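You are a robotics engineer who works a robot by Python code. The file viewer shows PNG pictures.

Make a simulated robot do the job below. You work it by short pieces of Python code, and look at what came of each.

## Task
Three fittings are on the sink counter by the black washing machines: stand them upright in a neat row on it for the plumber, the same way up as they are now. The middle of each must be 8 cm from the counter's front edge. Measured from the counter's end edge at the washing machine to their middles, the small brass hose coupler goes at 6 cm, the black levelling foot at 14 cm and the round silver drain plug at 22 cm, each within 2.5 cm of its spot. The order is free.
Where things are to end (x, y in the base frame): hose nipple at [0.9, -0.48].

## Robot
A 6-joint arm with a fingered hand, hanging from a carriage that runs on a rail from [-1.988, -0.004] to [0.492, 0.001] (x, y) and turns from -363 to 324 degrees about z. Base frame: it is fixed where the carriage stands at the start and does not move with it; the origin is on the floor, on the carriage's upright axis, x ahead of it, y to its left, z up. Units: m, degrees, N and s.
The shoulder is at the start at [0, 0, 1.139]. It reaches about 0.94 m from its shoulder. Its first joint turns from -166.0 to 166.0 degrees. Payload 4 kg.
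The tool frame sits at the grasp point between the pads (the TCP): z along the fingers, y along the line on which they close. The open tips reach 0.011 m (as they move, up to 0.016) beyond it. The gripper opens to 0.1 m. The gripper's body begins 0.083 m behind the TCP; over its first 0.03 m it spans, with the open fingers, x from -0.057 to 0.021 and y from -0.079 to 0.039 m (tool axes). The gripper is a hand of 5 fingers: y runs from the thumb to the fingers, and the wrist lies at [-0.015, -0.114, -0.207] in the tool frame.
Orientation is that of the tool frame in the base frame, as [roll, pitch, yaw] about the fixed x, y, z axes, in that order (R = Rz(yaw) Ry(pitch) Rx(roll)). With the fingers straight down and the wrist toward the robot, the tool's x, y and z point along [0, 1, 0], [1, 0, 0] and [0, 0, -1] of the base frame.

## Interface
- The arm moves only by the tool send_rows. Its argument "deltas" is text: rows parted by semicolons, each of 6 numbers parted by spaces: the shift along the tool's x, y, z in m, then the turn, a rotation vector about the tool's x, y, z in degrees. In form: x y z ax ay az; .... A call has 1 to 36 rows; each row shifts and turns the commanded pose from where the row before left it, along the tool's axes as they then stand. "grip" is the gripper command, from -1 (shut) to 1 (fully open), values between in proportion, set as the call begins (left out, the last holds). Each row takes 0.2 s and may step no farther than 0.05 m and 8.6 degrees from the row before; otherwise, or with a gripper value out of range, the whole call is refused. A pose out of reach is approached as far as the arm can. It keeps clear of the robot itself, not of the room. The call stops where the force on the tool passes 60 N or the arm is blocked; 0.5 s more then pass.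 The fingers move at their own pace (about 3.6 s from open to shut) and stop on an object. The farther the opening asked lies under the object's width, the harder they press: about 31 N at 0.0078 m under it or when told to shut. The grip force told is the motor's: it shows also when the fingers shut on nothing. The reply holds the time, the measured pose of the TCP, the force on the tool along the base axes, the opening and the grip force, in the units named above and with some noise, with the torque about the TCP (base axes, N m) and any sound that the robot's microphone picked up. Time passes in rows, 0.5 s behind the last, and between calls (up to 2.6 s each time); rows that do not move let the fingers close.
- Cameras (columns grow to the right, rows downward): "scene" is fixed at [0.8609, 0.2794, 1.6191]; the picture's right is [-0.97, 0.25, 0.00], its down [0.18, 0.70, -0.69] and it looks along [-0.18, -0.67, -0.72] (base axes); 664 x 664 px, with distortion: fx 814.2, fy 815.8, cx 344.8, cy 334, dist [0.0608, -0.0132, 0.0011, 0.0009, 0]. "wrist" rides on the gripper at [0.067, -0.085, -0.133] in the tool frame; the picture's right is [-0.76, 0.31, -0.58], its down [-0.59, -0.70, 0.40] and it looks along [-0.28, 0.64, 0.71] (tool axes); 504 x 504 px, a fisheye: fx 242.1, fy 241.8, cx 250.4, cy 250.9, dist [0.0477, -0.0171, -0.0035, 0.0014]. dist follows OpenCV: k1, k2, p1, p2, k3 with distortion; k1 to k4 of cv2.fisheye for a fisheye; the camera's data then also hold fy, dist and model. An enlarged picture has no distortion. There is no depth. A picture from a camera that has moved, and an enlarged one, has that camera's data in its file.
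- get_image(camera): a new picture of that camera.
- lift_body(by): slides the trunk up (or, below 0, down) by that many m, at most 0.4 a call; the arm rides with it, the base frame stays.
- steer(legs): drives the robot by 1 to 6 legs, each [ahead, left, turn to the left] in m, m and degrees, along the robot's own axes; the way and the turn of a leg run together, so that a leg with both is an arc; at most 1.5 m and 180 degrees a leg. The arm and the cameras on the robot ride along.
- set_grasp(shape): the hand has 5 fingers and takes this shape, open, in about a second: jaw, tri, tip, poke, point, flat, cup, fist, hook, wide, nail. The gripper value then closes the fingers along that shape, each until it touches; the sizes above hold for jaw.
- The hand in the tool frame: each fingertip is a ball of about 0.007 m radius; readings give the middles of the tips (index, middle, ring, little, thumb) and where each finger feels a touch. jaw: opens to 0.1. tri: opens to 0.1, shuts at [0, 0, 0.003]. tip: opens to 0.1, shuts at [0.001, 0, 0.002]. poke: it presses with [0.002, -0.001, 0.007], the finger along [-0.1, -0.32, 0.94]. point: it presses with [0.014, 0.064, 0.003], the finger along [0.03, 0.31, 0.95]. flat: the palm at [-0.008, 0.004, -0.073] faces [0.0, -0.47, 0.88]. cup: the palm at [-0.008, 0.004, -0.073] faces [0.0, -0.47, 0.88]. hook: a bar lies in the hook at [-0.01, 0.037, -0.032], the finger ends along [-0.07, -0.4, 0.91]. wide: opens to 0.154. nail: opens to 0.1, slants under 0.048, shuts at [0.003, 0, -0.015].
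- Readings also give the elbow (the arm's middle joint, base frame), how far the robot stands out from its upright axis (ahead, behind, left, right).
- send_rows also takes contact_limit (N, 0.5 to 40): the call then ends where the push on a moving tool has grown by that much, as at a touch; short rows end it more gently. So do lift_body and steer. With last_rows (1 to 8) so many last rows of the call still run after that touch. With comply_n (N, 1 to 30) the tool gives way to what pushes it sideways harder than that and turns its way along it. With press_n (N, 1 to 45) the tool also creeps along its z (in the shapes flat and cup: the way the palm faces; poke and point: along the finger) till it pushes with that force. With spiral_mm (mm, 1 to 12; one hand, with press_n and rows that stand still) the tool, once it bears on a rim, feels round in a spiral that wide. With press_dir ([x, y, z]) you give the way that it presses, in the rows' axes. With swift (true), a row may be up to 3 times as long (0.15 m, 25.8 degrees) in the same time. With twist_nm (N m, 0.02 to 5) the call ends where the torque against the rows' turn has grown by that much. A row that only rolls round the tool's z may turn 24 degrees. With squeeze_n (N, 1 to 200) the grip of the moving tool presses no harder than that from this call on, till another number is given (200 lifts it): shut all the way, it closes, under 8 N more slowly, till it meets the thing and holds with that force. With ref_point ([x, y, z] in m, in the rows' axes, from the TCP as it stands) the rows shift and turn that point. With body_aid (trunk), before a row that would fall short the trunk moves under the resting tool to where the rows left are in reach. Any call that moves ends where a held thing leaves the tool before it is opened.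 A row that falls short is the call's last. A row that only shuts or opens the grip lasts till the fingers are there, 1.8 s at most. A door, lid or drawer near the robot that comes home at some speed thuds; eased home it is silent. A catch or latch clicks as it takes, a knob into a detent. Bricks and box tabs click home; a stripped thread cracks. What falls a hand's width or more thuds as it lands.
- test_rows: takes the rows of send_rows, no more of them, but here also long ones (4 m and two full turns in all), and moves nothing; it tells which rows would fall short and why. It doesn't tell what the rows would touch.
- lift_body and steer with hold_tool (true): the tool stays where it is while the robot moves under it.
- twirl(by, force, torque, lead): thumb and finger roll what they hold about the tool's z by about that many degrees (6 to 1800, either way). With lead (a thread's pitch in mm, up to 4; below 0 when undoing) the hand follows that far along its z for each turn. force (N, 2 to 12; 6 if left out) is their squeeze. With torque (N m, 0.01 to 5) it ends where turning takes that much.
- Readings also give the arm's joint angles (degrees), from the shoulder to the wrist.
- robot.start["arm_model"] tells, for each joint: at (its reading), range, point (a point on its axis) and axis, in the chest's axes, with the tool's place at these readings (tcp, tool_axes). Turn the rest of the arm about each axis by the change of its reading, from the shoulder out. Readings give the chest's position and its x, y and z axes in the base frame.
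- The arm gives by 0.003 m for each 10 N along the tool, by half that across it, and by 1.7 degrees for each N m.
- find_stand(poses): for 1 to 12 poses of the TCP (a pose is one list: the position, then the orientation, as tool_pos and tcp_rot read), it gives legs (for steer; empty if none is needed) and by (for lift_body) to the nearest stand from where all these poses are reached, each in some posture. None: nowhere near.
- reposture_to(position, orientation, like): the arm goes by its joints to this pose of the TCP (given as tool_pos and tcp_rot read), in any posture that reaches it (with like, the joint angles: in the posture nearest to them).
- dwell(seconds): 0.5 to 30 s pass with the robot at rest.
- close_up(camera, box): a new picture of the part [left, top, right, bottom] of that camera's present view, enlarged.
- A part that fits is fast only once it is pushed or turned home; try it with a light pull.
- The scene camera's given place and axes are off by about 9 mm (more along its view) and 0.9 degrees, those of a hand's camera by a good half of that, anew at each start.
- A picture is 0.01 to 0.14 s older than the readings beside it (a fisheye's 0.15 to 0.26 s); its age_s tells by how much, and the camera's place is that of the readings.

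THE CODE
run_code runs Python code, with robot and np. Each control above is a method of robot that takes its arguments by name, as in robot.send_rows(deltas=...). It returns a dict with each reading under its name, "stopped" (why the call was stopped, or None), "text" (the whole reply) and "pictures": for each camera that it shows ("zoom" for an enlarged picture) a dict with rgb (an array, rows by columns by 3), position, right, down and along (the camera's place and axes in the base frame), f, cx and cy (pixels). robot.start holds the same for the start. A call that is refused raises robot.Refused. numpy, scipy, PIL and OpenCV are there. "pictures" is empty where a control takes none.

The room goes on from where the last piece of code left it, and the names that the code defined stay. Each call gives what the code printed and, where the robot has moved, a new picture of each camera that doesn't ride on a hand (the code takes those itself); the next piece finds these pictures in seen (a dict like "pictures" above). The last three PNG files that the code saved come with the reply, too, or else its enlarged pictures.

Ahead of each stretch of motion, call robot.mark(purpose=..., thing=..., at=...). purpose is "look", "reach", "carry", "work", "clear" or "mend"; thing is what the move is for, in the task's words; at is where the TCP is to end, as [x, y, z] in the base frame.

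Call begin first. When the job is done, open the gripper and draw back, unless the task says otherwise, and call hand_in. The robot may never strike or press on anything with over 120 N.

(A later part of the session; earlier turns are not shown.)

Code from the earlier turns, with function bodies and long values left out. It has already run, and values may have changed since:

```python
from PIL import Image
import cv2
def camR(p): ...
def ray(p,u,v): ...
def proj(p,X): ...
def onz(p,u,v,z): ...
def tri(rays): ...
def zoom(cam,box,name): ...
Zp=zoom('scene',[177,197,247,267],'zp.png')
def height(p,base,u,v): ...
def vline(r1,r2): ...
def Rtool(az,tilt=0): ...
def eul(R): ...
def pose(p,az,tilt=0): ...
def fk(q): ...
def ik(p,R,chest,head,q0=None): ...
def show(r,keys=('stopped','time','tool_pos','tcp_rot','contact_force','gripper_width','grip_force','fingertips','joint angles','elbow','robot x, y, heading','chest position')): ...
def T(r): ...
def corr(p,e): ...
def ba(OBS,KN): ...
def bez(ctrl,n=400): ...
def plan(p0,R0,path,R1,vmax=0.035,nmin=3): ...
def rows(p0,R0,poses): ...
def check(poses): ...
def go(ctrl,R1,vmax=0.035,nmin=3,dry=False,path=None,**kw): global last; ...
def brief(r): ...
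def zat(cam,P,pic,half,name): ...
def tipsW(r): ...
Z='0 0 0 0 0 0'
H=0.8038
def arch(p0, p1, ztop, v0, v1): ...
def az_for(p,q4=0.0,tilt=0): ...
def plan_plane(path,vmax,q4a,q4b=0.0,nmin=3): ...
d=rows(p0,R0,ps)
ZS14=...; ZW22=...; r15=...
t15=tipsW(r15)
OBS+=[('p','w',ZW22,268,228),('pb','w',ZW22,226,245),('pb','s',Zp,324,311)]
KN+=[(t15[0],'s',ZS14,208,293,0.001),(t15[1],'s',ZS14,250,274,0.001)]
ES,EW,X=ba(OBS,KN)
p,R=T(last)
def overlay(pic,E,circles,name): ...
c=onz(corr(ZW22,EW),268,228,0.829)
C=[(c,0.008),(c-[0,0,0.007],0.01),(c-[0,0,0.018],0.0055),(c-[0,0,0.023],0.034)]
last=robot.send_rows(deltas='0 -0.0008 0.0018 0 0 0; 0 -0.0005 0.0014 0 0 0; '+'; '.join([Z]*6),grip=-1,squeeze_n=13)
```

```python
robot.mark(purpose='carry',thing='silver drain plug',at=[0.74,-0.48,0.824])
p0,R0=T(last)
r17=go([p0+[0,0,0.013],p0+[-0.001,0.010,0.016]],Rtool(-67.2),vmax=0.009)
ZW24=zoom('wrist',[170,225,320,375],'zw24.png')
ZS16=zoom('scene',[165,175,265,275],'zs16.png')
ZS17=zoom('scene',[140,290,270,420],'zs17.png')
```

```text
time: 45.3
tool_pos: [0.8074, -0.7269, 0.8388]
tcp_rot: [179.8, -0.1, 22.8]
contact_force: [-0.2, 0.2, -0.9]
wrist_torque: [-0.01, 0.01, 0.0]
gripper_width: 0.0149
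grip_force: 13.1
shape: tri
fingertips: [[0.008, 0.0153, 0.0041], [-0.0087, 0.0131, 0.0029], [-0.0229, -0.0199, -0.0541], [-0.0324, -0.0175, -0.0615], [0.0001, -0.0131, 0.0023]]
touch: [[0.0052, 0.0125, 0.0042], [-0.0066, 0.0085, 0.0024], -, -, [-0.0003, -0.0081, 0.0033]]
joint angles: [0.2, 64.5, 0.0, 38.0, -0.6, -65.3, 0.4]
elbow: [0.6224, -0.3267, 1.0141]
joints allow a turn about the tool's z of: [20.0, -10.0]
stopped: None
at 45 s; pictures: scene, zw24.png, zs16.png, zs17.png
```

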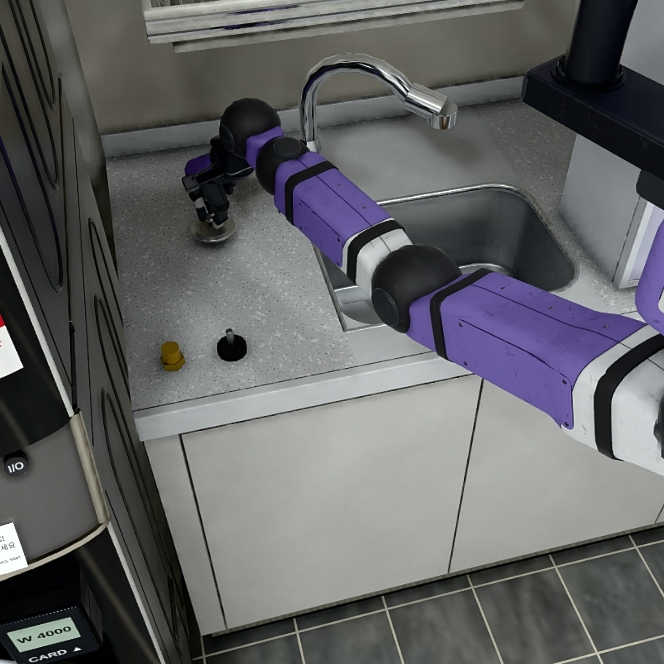

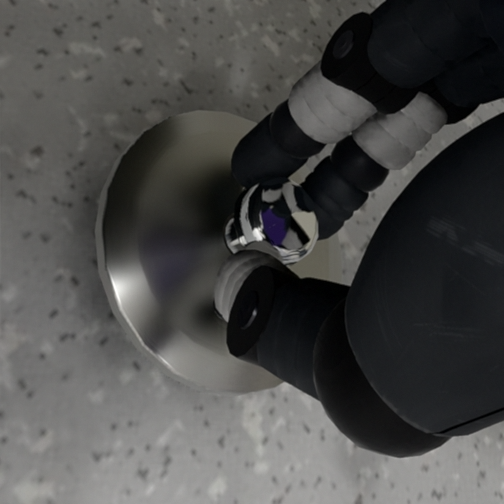

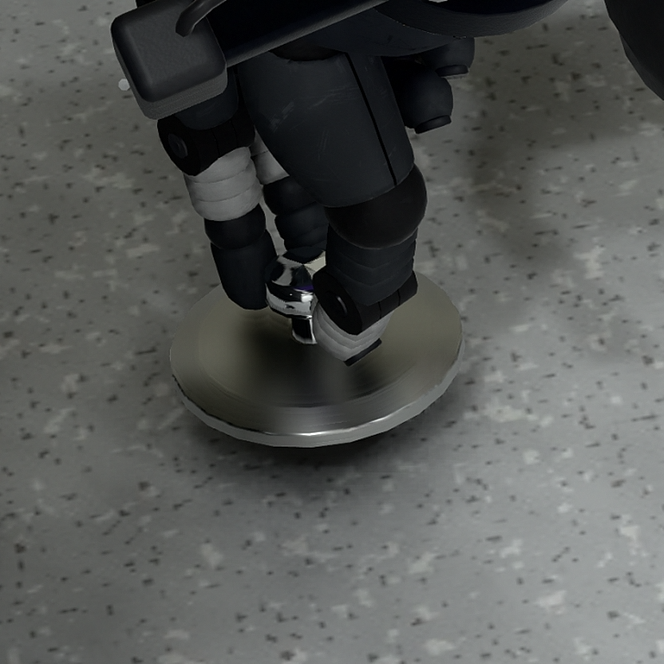

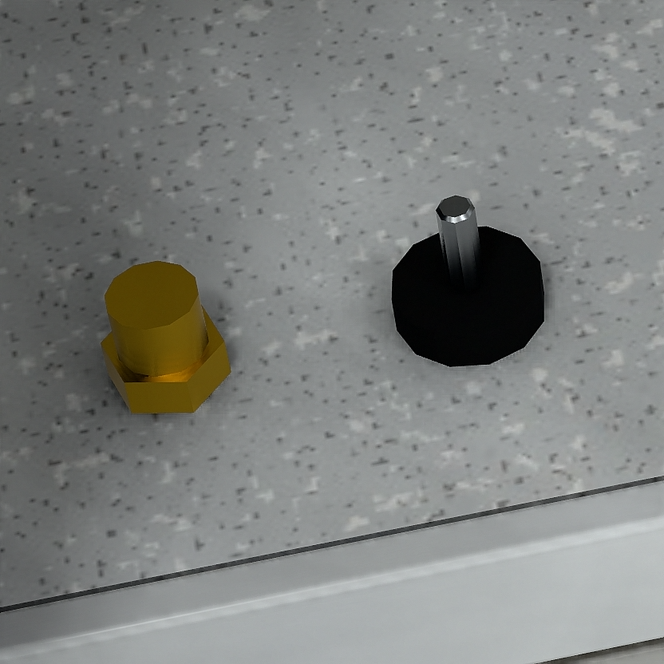

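```python
S=corr(ZS17,ES)
print('coupler',onz(S,151,294,0.834),'foot',onz(S,454,205,0.8438),onz(S,468,296,H+0.005),'edge',onz(S,0,607,H),onz(S,663,478,H),onz(S,0,655,H-0.001),onz(S,663,522,H-0.001))
p0,R0=T(last); e=np.array([0.739,-0.479,0.831])
path=bez([p0,[0.80,-0.64,0.842],[0.75,-0.55,0.842],np.r_[e[:2],0.846],e])
ps=plan_plane(path,0.025,last['joint angles'][4])
d=rows(p0,R0,ps); print(robot.test_rows(deltas=d+'; 0 0 0.009 0 0 0; 0 0 -0.04 0 0 0; 0 0 -0.04 0 0 0')['text'])
```

```text
coupler [ 0.9004 -0.4801  0.834 ] foot [ 0.8208 -0.4818  0.8438] [ 0.8209 -0.4821  0.8088] edge [ 0.95   -0.4127  0.8038] [ 0.7826 -0.4114  0.8038] [ 0.9514 -0.3983  0.8028] [ 0.7853 -0.3979  0.8028]
[ 0.8072 -0.7247  0.8389] -67.1 [  0.2  64.1  38.6  -0.5 -65.6   0.2] 0.0
[ 0.8065 -0.7181  0.8391] -67.0 [  0.   62.1  42.7  -0.4 -67.8   0.2] 0.0
[ 0.805  -0.7075  0.8395] -66.9 [ -0.2  59.3  48.6  -0.3 -70.9   0.2] 0.0
[ 0.8024 -0.6932  0.8399] -66.7 [ -0.5  56.   55.3  -0.2 -74.3   0.2] 0.0
[ 0.7986 -0.6759  0.8403] -66.5 [ -0.7  52.5  62.5  -0.2 -78.    0.1] 0.0
[ 0.7933 -0.6561  0.8408] -66.3 [ -1.   48.9  69.7  -0.1 -81.7   0.1] 0.0
[ 0.7869 -0.6346  0.8412] -66.0 [ -1.2  45.4  76.8   0.  -85.2   0. ] 0.0
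[ 0.7797 -0.6121  0.8416] -65.8 [ -1.4  42.   83.7   0.  -88.6   0. ] 0.0
[ 0.772  -0.5892  0.8419] -65.6 [ -1.6  38.7  90.    0.  -91.8   0. ] 0.0
[ 0.7645 -0.5668  0.8421] -65.4 [ -1.9  35.7  95.9   0.  -94.6   0. ] 0.0
[ 0.7574 -0.5455  0.842 ] -65.2 [ -2.1  32.9 101.2   0.  -97.1   0. ] 0.0
[ 0.7512 -0.526   0.8416] -64.9 [ -2.3  30.4 105.7   0.  -99.2   0. ] 0.0
[ 0.7462 -0.5089  0.8408] -64.6 [  -2.6   28.3  109.5    0.  -100.8    0. ] 0.0
[ 0.7425 -0.495   0.8392] -64.4 [  -2.9   26.5  112.4    0.  -101.9    0. ] 0.0
[ 0.7401 -0.4849  0.8367] -64.1 [  -3.1   25.1  114.4    0.  -102.5    0. ] 0.0
[ 0.7391 -0.4796  0.8331] -64.0 [  -3.3   24.1  115.3    0.  -102.4    0. ] 0.0
[ 0.739 -0.479  0.831] -64.0 [  -3.3   23.8  115.3    0.  -102.1    0. ] 0.0
every row is in reach
fingertips at the last pose, as now bent (base frame): [[0.755, -0.488, 0.901], [0.739, -0.493, 0.902], [0.712, -0.47, 0.959], [0.706, -0.476, 0.967], [0.736, -0.466, 0.903]]
at 45 s; pictures: scene
```

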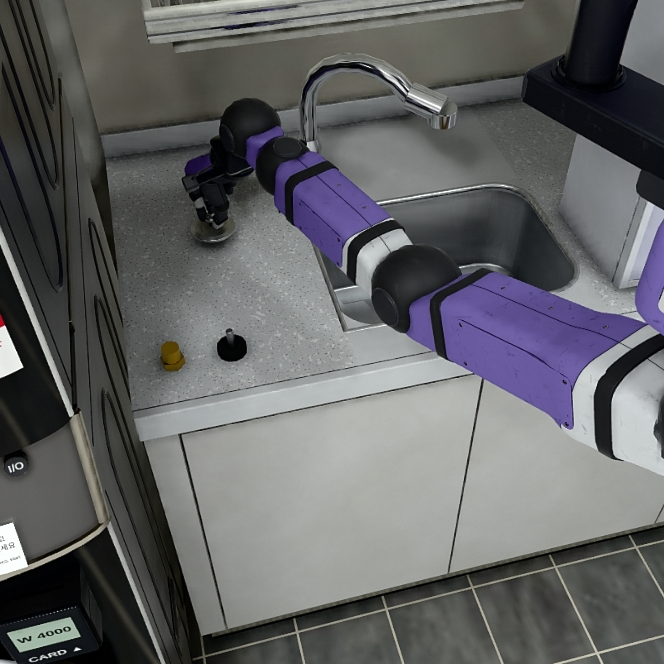

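```python
last=robot.send_rows(deltas=d); brief(last); r18=last
ZW25=zoom('wrist',[170,225,320,375],'zw25.png')
ZS18=zoom('scene',[210,265,350,405],'zs18.png')
dz=last['tool_pos'][2]-0.8238
overlay(ZS18,ES,[([0.74,-0.4805,H+dz+0.003],0.034)],'o3.png')
```

```text
time: 48.9
tool_pos: [0.7423, -0.4762, 0.8327]
tcp_rot: [-179.9, 0.0, 25.9]
contact_force: [-1.2, 0.6, 0.3]
wrist_torque: [0.02, 0.02, -0.05]
gripper_width: 0.0153
grip_force: 12.8
shape: tri
fingertips: [[0.0087, 0.0149, 0.0032], [-0.0081, 0.0131, 0.0034], [-0.0224, -0.0188, -0.0549], [-0.0325, -0.0164, -0.0632], [0.0001, -0.0131, 0.0023]]
touch: [[0.0057, 0.0104, 0.0029], [-0.0065, 0.008, 0.0024], -, -, [0.0003, -0.0078, 0.0022]]
joint angles: [-3.6, 23.9, 0.0, 115.5, -1.1, -102.5, 1.4]
elbow: [0.5676, -0.1653, 0.8162]
joints allow a turn about the tool's z of: [0.0, 0.0]
stopped: None
at 49 s; pictures: scene, zw25.png, zs18.png, o3.png
```

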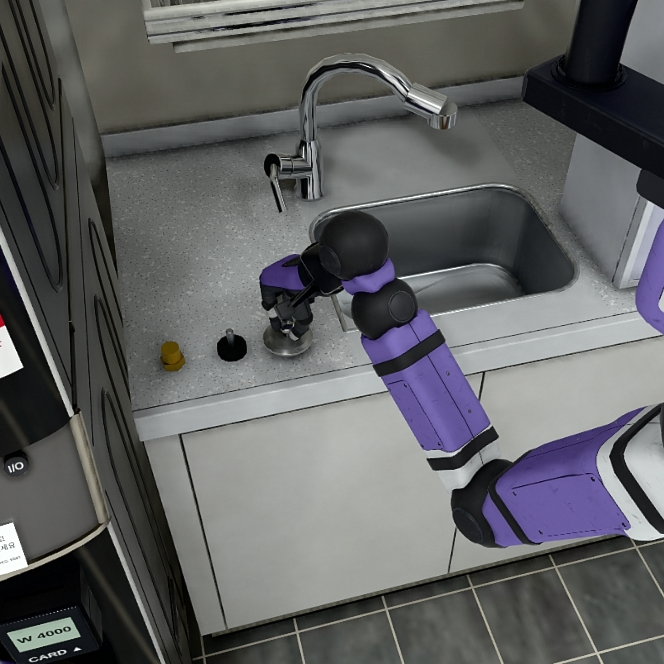

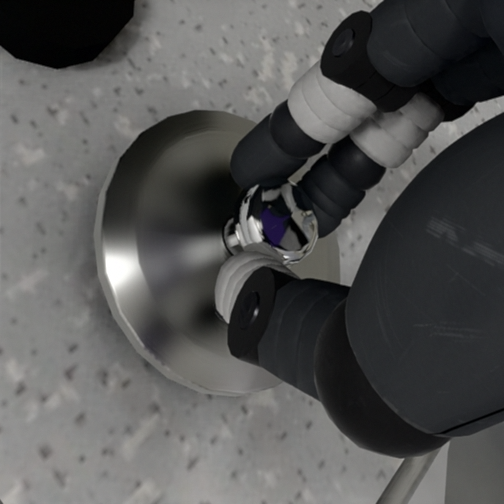

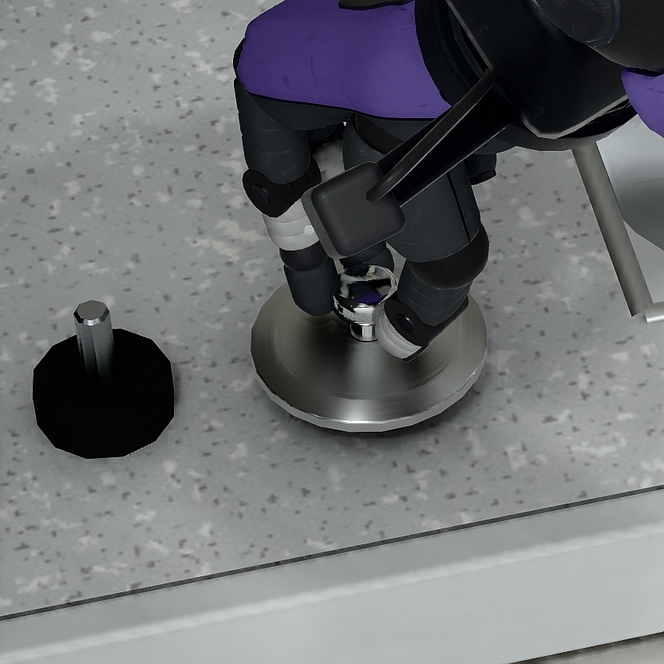

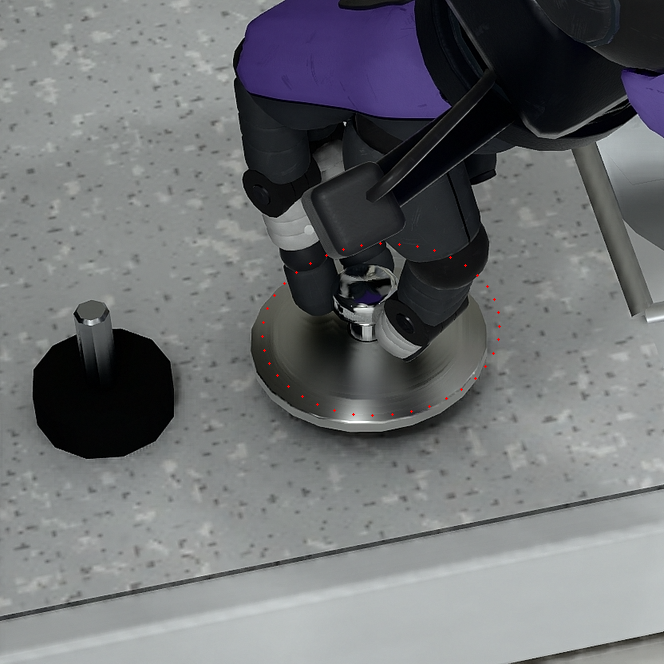

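```python
r19=go([[0.7388,-0.4792,0.829],[0.7388,-0.4792,0.827],[0.7388,-0.4792,0.8205]],T(last)[1],nmin=6,contact_limit=3)
ZS19=zoom('scene',[210,265,350,405],'zs19.png')
overlay(ZS19,ES,[([0.74,-0.4805,H+0.003],0.034)],'o3.png')
```

```text
time: 50.7
tool_pos: [0.7377, -0.4795, 0.8239]
tcp_rot: [-179.9, 0.0, 25.9]
contact_force: [0.9, 0.1, 1.0]
wrist_torque: [-0.01, 0.0, 0.02]
gripper_width: 0.0157
grip_force: 12.6
shape: tri
fingertips: [[0.0087, 0.0149, 0.0032], [-0.0081, 0.0131, 0.0034], [-0.0224, -0.0188, -0.0549], [-0.0325, -0.0164, -0.0632], [0.0001, -0.0131, 0.0023]]
touch: [[0.006, 0.0111, 0.0027], [-0.0061, 0.0088, 0.0033], -, -, [0.0009, -0.0079, 0.0022]]
joint angles: [-3.2, 23.1, 0.0, 114.8, 0.0, -101.0, 0.0]
elbow: [0.5649, -0.1614, 0.8112]
joints allow a turn about the tool's z of: [0.0, 0.0]
stopped in row 6: the force on the tool changed by as much as was asked; the commanded pose now lies on the row's line, as far along as the tool got
stopped: stopped in row 6: the force on the tool changed by as much as was asked; the commanded pose now lies on the row's line, as far along as the tool got
at 51 s; pictures: scene, zs19.png, o3.png
```

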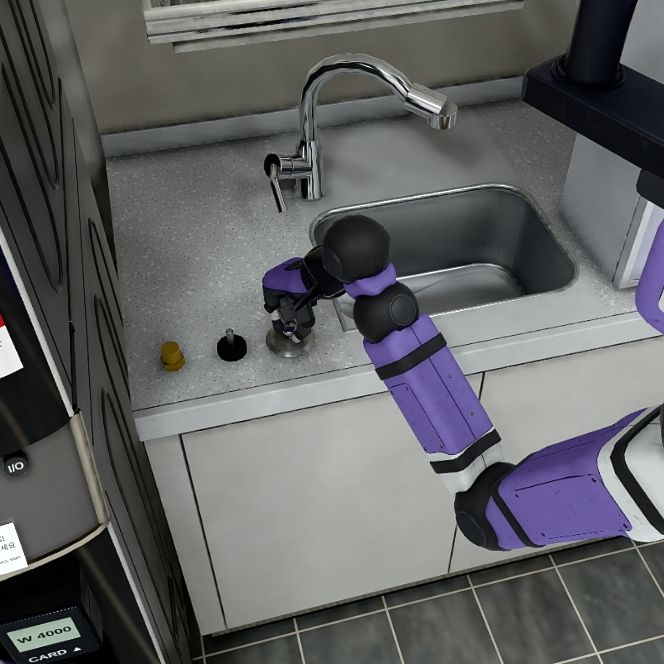

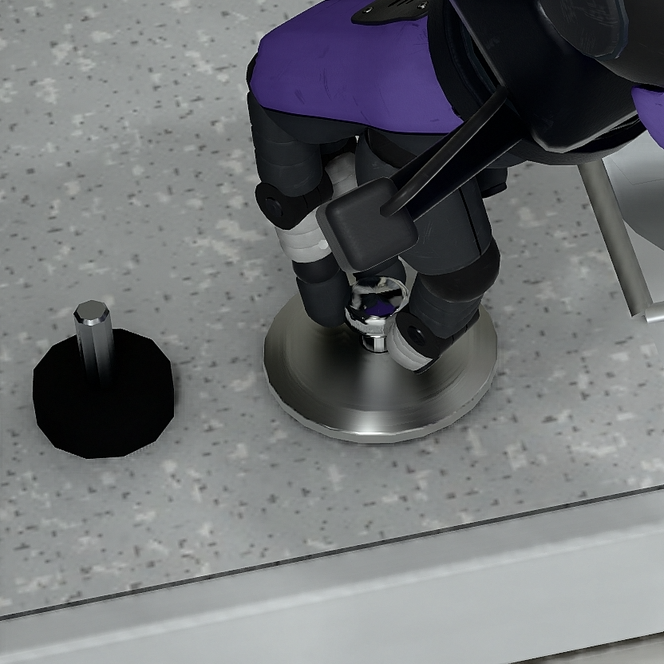

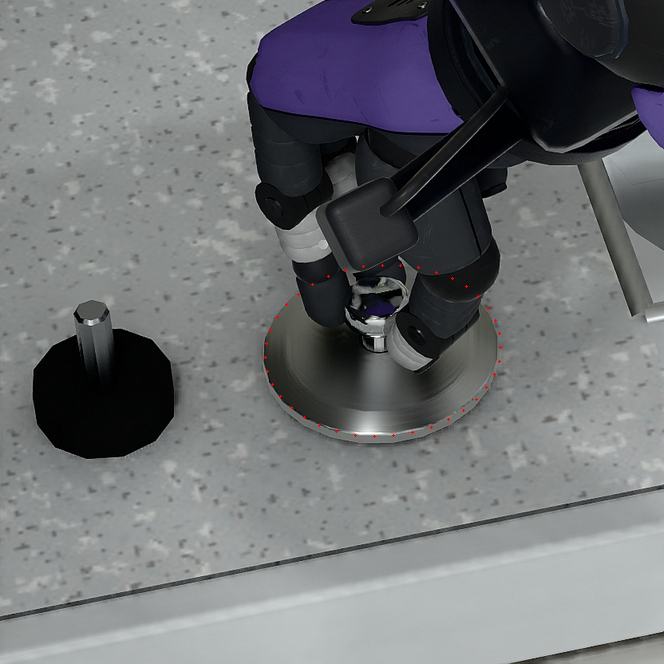

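```python
p0,R0=T(last); e=np.array([0.738,-0.480,0.975])
print(Rtool(-64.1,18)[:,2])
ps=plan(p0,R0,bez([p0,e]),Rtool(-64.1,18),0.03)
ps=[(p,Rtool(-64.1,18*np.clip((p[2]-0.85)/(e[2]-0.85),0,1))) for p,_ in ps]
check(ps)
d=rows(p0,R0,ps); t=robot.test_rows(deltas=d); print(t['text'])
if t['text'].startswith('every row'):
    robot.mark(purpose='clear',thing='silver drain plug',at=[float(v) for v in e])
    last=robot.send_rows(deltas=Z,grip=-0.24); brief(last)
    if last['gripper_width']>0.032 and 'touch' not in last:
        last=robot.send_rows(deltas=d,grip=1); brief(last)
        ZS20=zoom('scene',[120,255,330,465],'zs20.png')
        W6=robot.get_image(camera='wrist')['pictures']['wrist']; Image.fromarray(W6['rgb']).save('w6.png')
```

```text
[ 0.135  -0.278  -0.9511]
[ 0.7377 -0.4795  0.8297] [  -3.   24.  115.    0. -102.   -0.] 0.0 elbow [ 0.568  -0.1641  0.814 ]
[ 0.7377 -0.4796  0.846 ] [  -3.   25.  116.    0. -104.   -0.] 0.0 elbow [ 0.5724 -0.1731  0.8199]
[ 0.7378 -0.4797  0.8705] [  -3.   26.  119.    0. -105.   -0.] 0.0 elbow [ 0.5748 -0.1781  0.8233]
[ 0.7379 -0.4798  0.8995] [  -3.   27.  122.    0. -105.   -0.] 0.0 elbow [ 0.5771 -0.1829  0.8268]
[ 0.7379 -0.4798  0.9284] [  -3.   29.  125.    0. -106.   -0.] 0.0 elbow [ 0.58   -0.1889  0.8312]
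[ 0.738  -0.4799  0.9529] [  -3.   30.  127.    0. -105.   -0.] 0.0 elbow [ 0.5828 -0.1946  0.8357]
[ 0.738  -0.48    0.9692] [  -3.   31.  129.    0. -105.   -0.] 0.0 elbow [ 0.5849 -0.1988  0.8391]
[ 0.738 -0.48   0.975] [  -3.   31.  129.    0. -105.   -0.] 0.0 elbow [ 0.5856 -0.2003  0.8403]
every row is in reach
fingertips at the last pose, as now bent (base frame): [[0.753, -0.491, 0.978], [0.737, -0.497, 0.977], [0.702, -0.46, 1.022], [0.694, -0.463, 1.031], [0.733, -0.471, 0.97]]
time: 52.2
tool_pos: [0.7377, -0.4794, 0.8237]
tcp_rot: [-179.9, 0.0, 25.9]
contact_force: [0.0, 0.1, -0.1]
mean force: [0.02, -0.04, 0.29]
wrist_torque: [0.0, -0.01, 0.0]
gripper_width: 0.0402
grip_force: 0.0
shape: tri
fingertips: [[0.0091, 0.0252, 0.0034], [-0.0085, 0.0258, 0.0032], [-0.0232, -0.0166, -0.0409], [-0.0313, -0.0155, -0.05], [0.0002, -0.0271, 0.003]]
joint angles: [-3.2, 23.1, 0.0, 114.8, 0.1, -101.0, 0.0]
elbow: [0.5649, -0.1614, 0.8112]
joints allow a turn about the tool's z of: [0.0, 0.0]
stopped: None
time: 54.2
tool_pos: [0.739, -0.4811, 0.9755]
tcp_rot: [162.1, 0.1, 25.8]
contact_force: [-0.2, -0.4, 0.0]
wrist_torque: [-0.01, 0.0, 0.02]
gripper_width: 0.0997
grip_force: 0.0
shape: tri
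fingertips: [[0.0092, 0.0568, -0.0005], [-0.0084, 0.0569, 0.0034], [-0.0229, -0.0179, -0.0402], [-0.0327, -0.0156, -0.05], [0.0, -0.0583, 0.0033]]
joint angles: [-3.2, 31.1, 0.0, 129.0, -0.4, -105.2, 0.4]
elbow: [0.5861, -0.2009, 0.8394]
joints allow a turn about the tool's z of: [0.0, 0.0]
stopped: None
at 54 s; pictures: scene, zs20.png, w6.png
```

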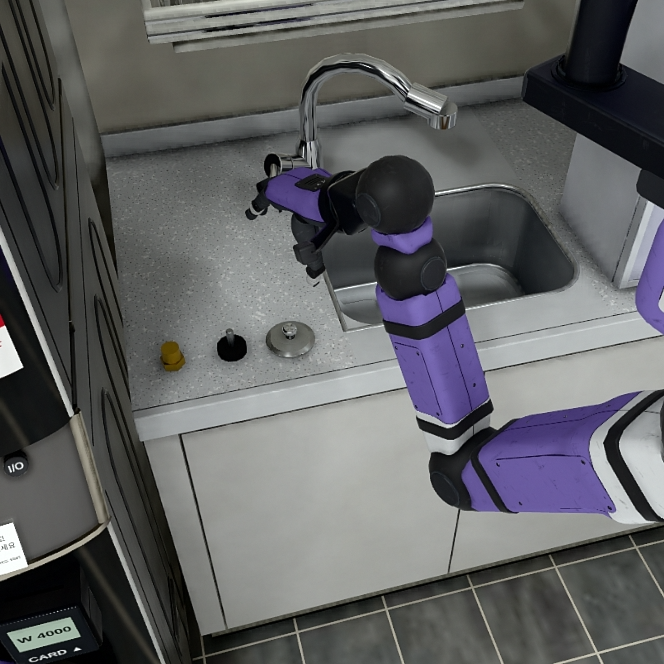

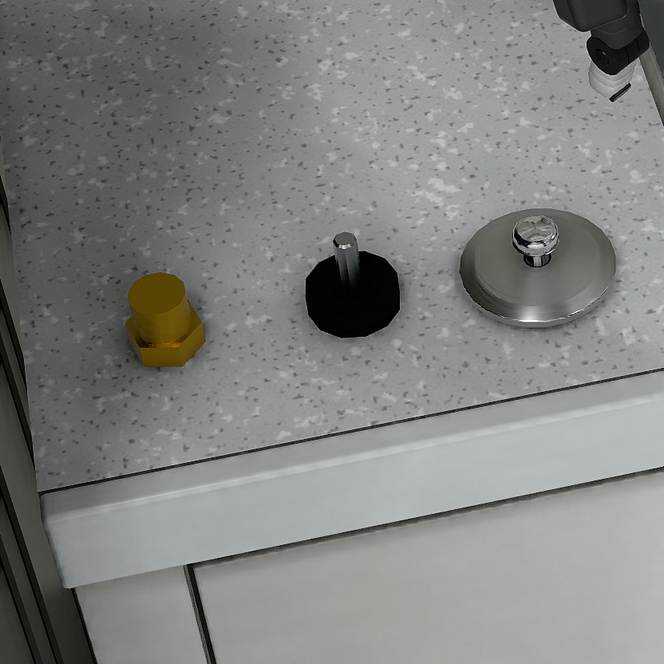

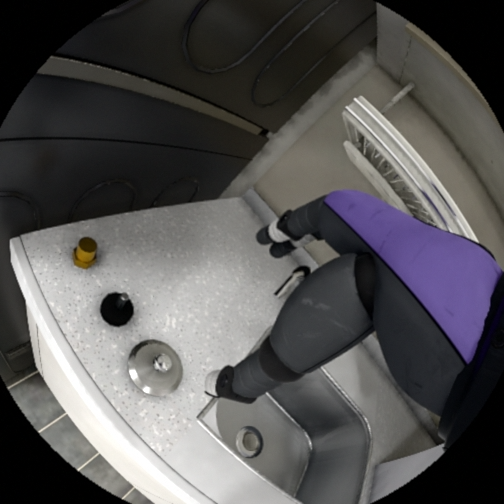

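```python
S=corr(ZS20,ES); Wc=corr(W6,EW)
end=np.mean([onz(S,38,492,H)[0],onz(S,5,190,H)[0]]); front=np.mean([onz(S,50,520,H-0.001)[1],onz(S,660,395,H-0.001)[1]])
print('end',end,'front',front)
for n,a,b,zz in [('coupler',(157,292),(88,245),0.834),('foot',(344,239),(125,297),0.8438),('plug',(536,231),(163,363),0.830)]:
    P_=onz(S,*a,zz); print(n,P_,'two views',tri([ray(S,*a),ray(Wc,*b)])[0],'from end %.1f cm, from front %.1f cm'%(100*(end-P_[0]),100*(front-P_[1])))
print('lever tip expected in wrist picture',proj(Wc,[0.7062,-0.6916,0.8605]))
```

```text
end 0.9602681943769669 front -0.3982590948808136
coupler [ 0.9001 -0.4806  0.834 ] two views [ 0.9004 -0.4796  0.8363] from end 6.0 cm, from front 8.2 cm
foot [ 0.8209 -0.4811  0.8438] two views [ 0.8211 -0.4837  0.8418] from end 13.9 cm, from front 8.3 cm
plug [ 0.7406 -0.4782  0.83  ] two views [ 0.7399 -0.4832  0.8248] from end 22.0 cm, from front 8.0 cm
lever tip expected in wrist picture [[273.9882 297.379 ]]
at 54 s; pictures: none, as the robot has not moved
```

Request:
hand_in()

```text
Handed in.
```

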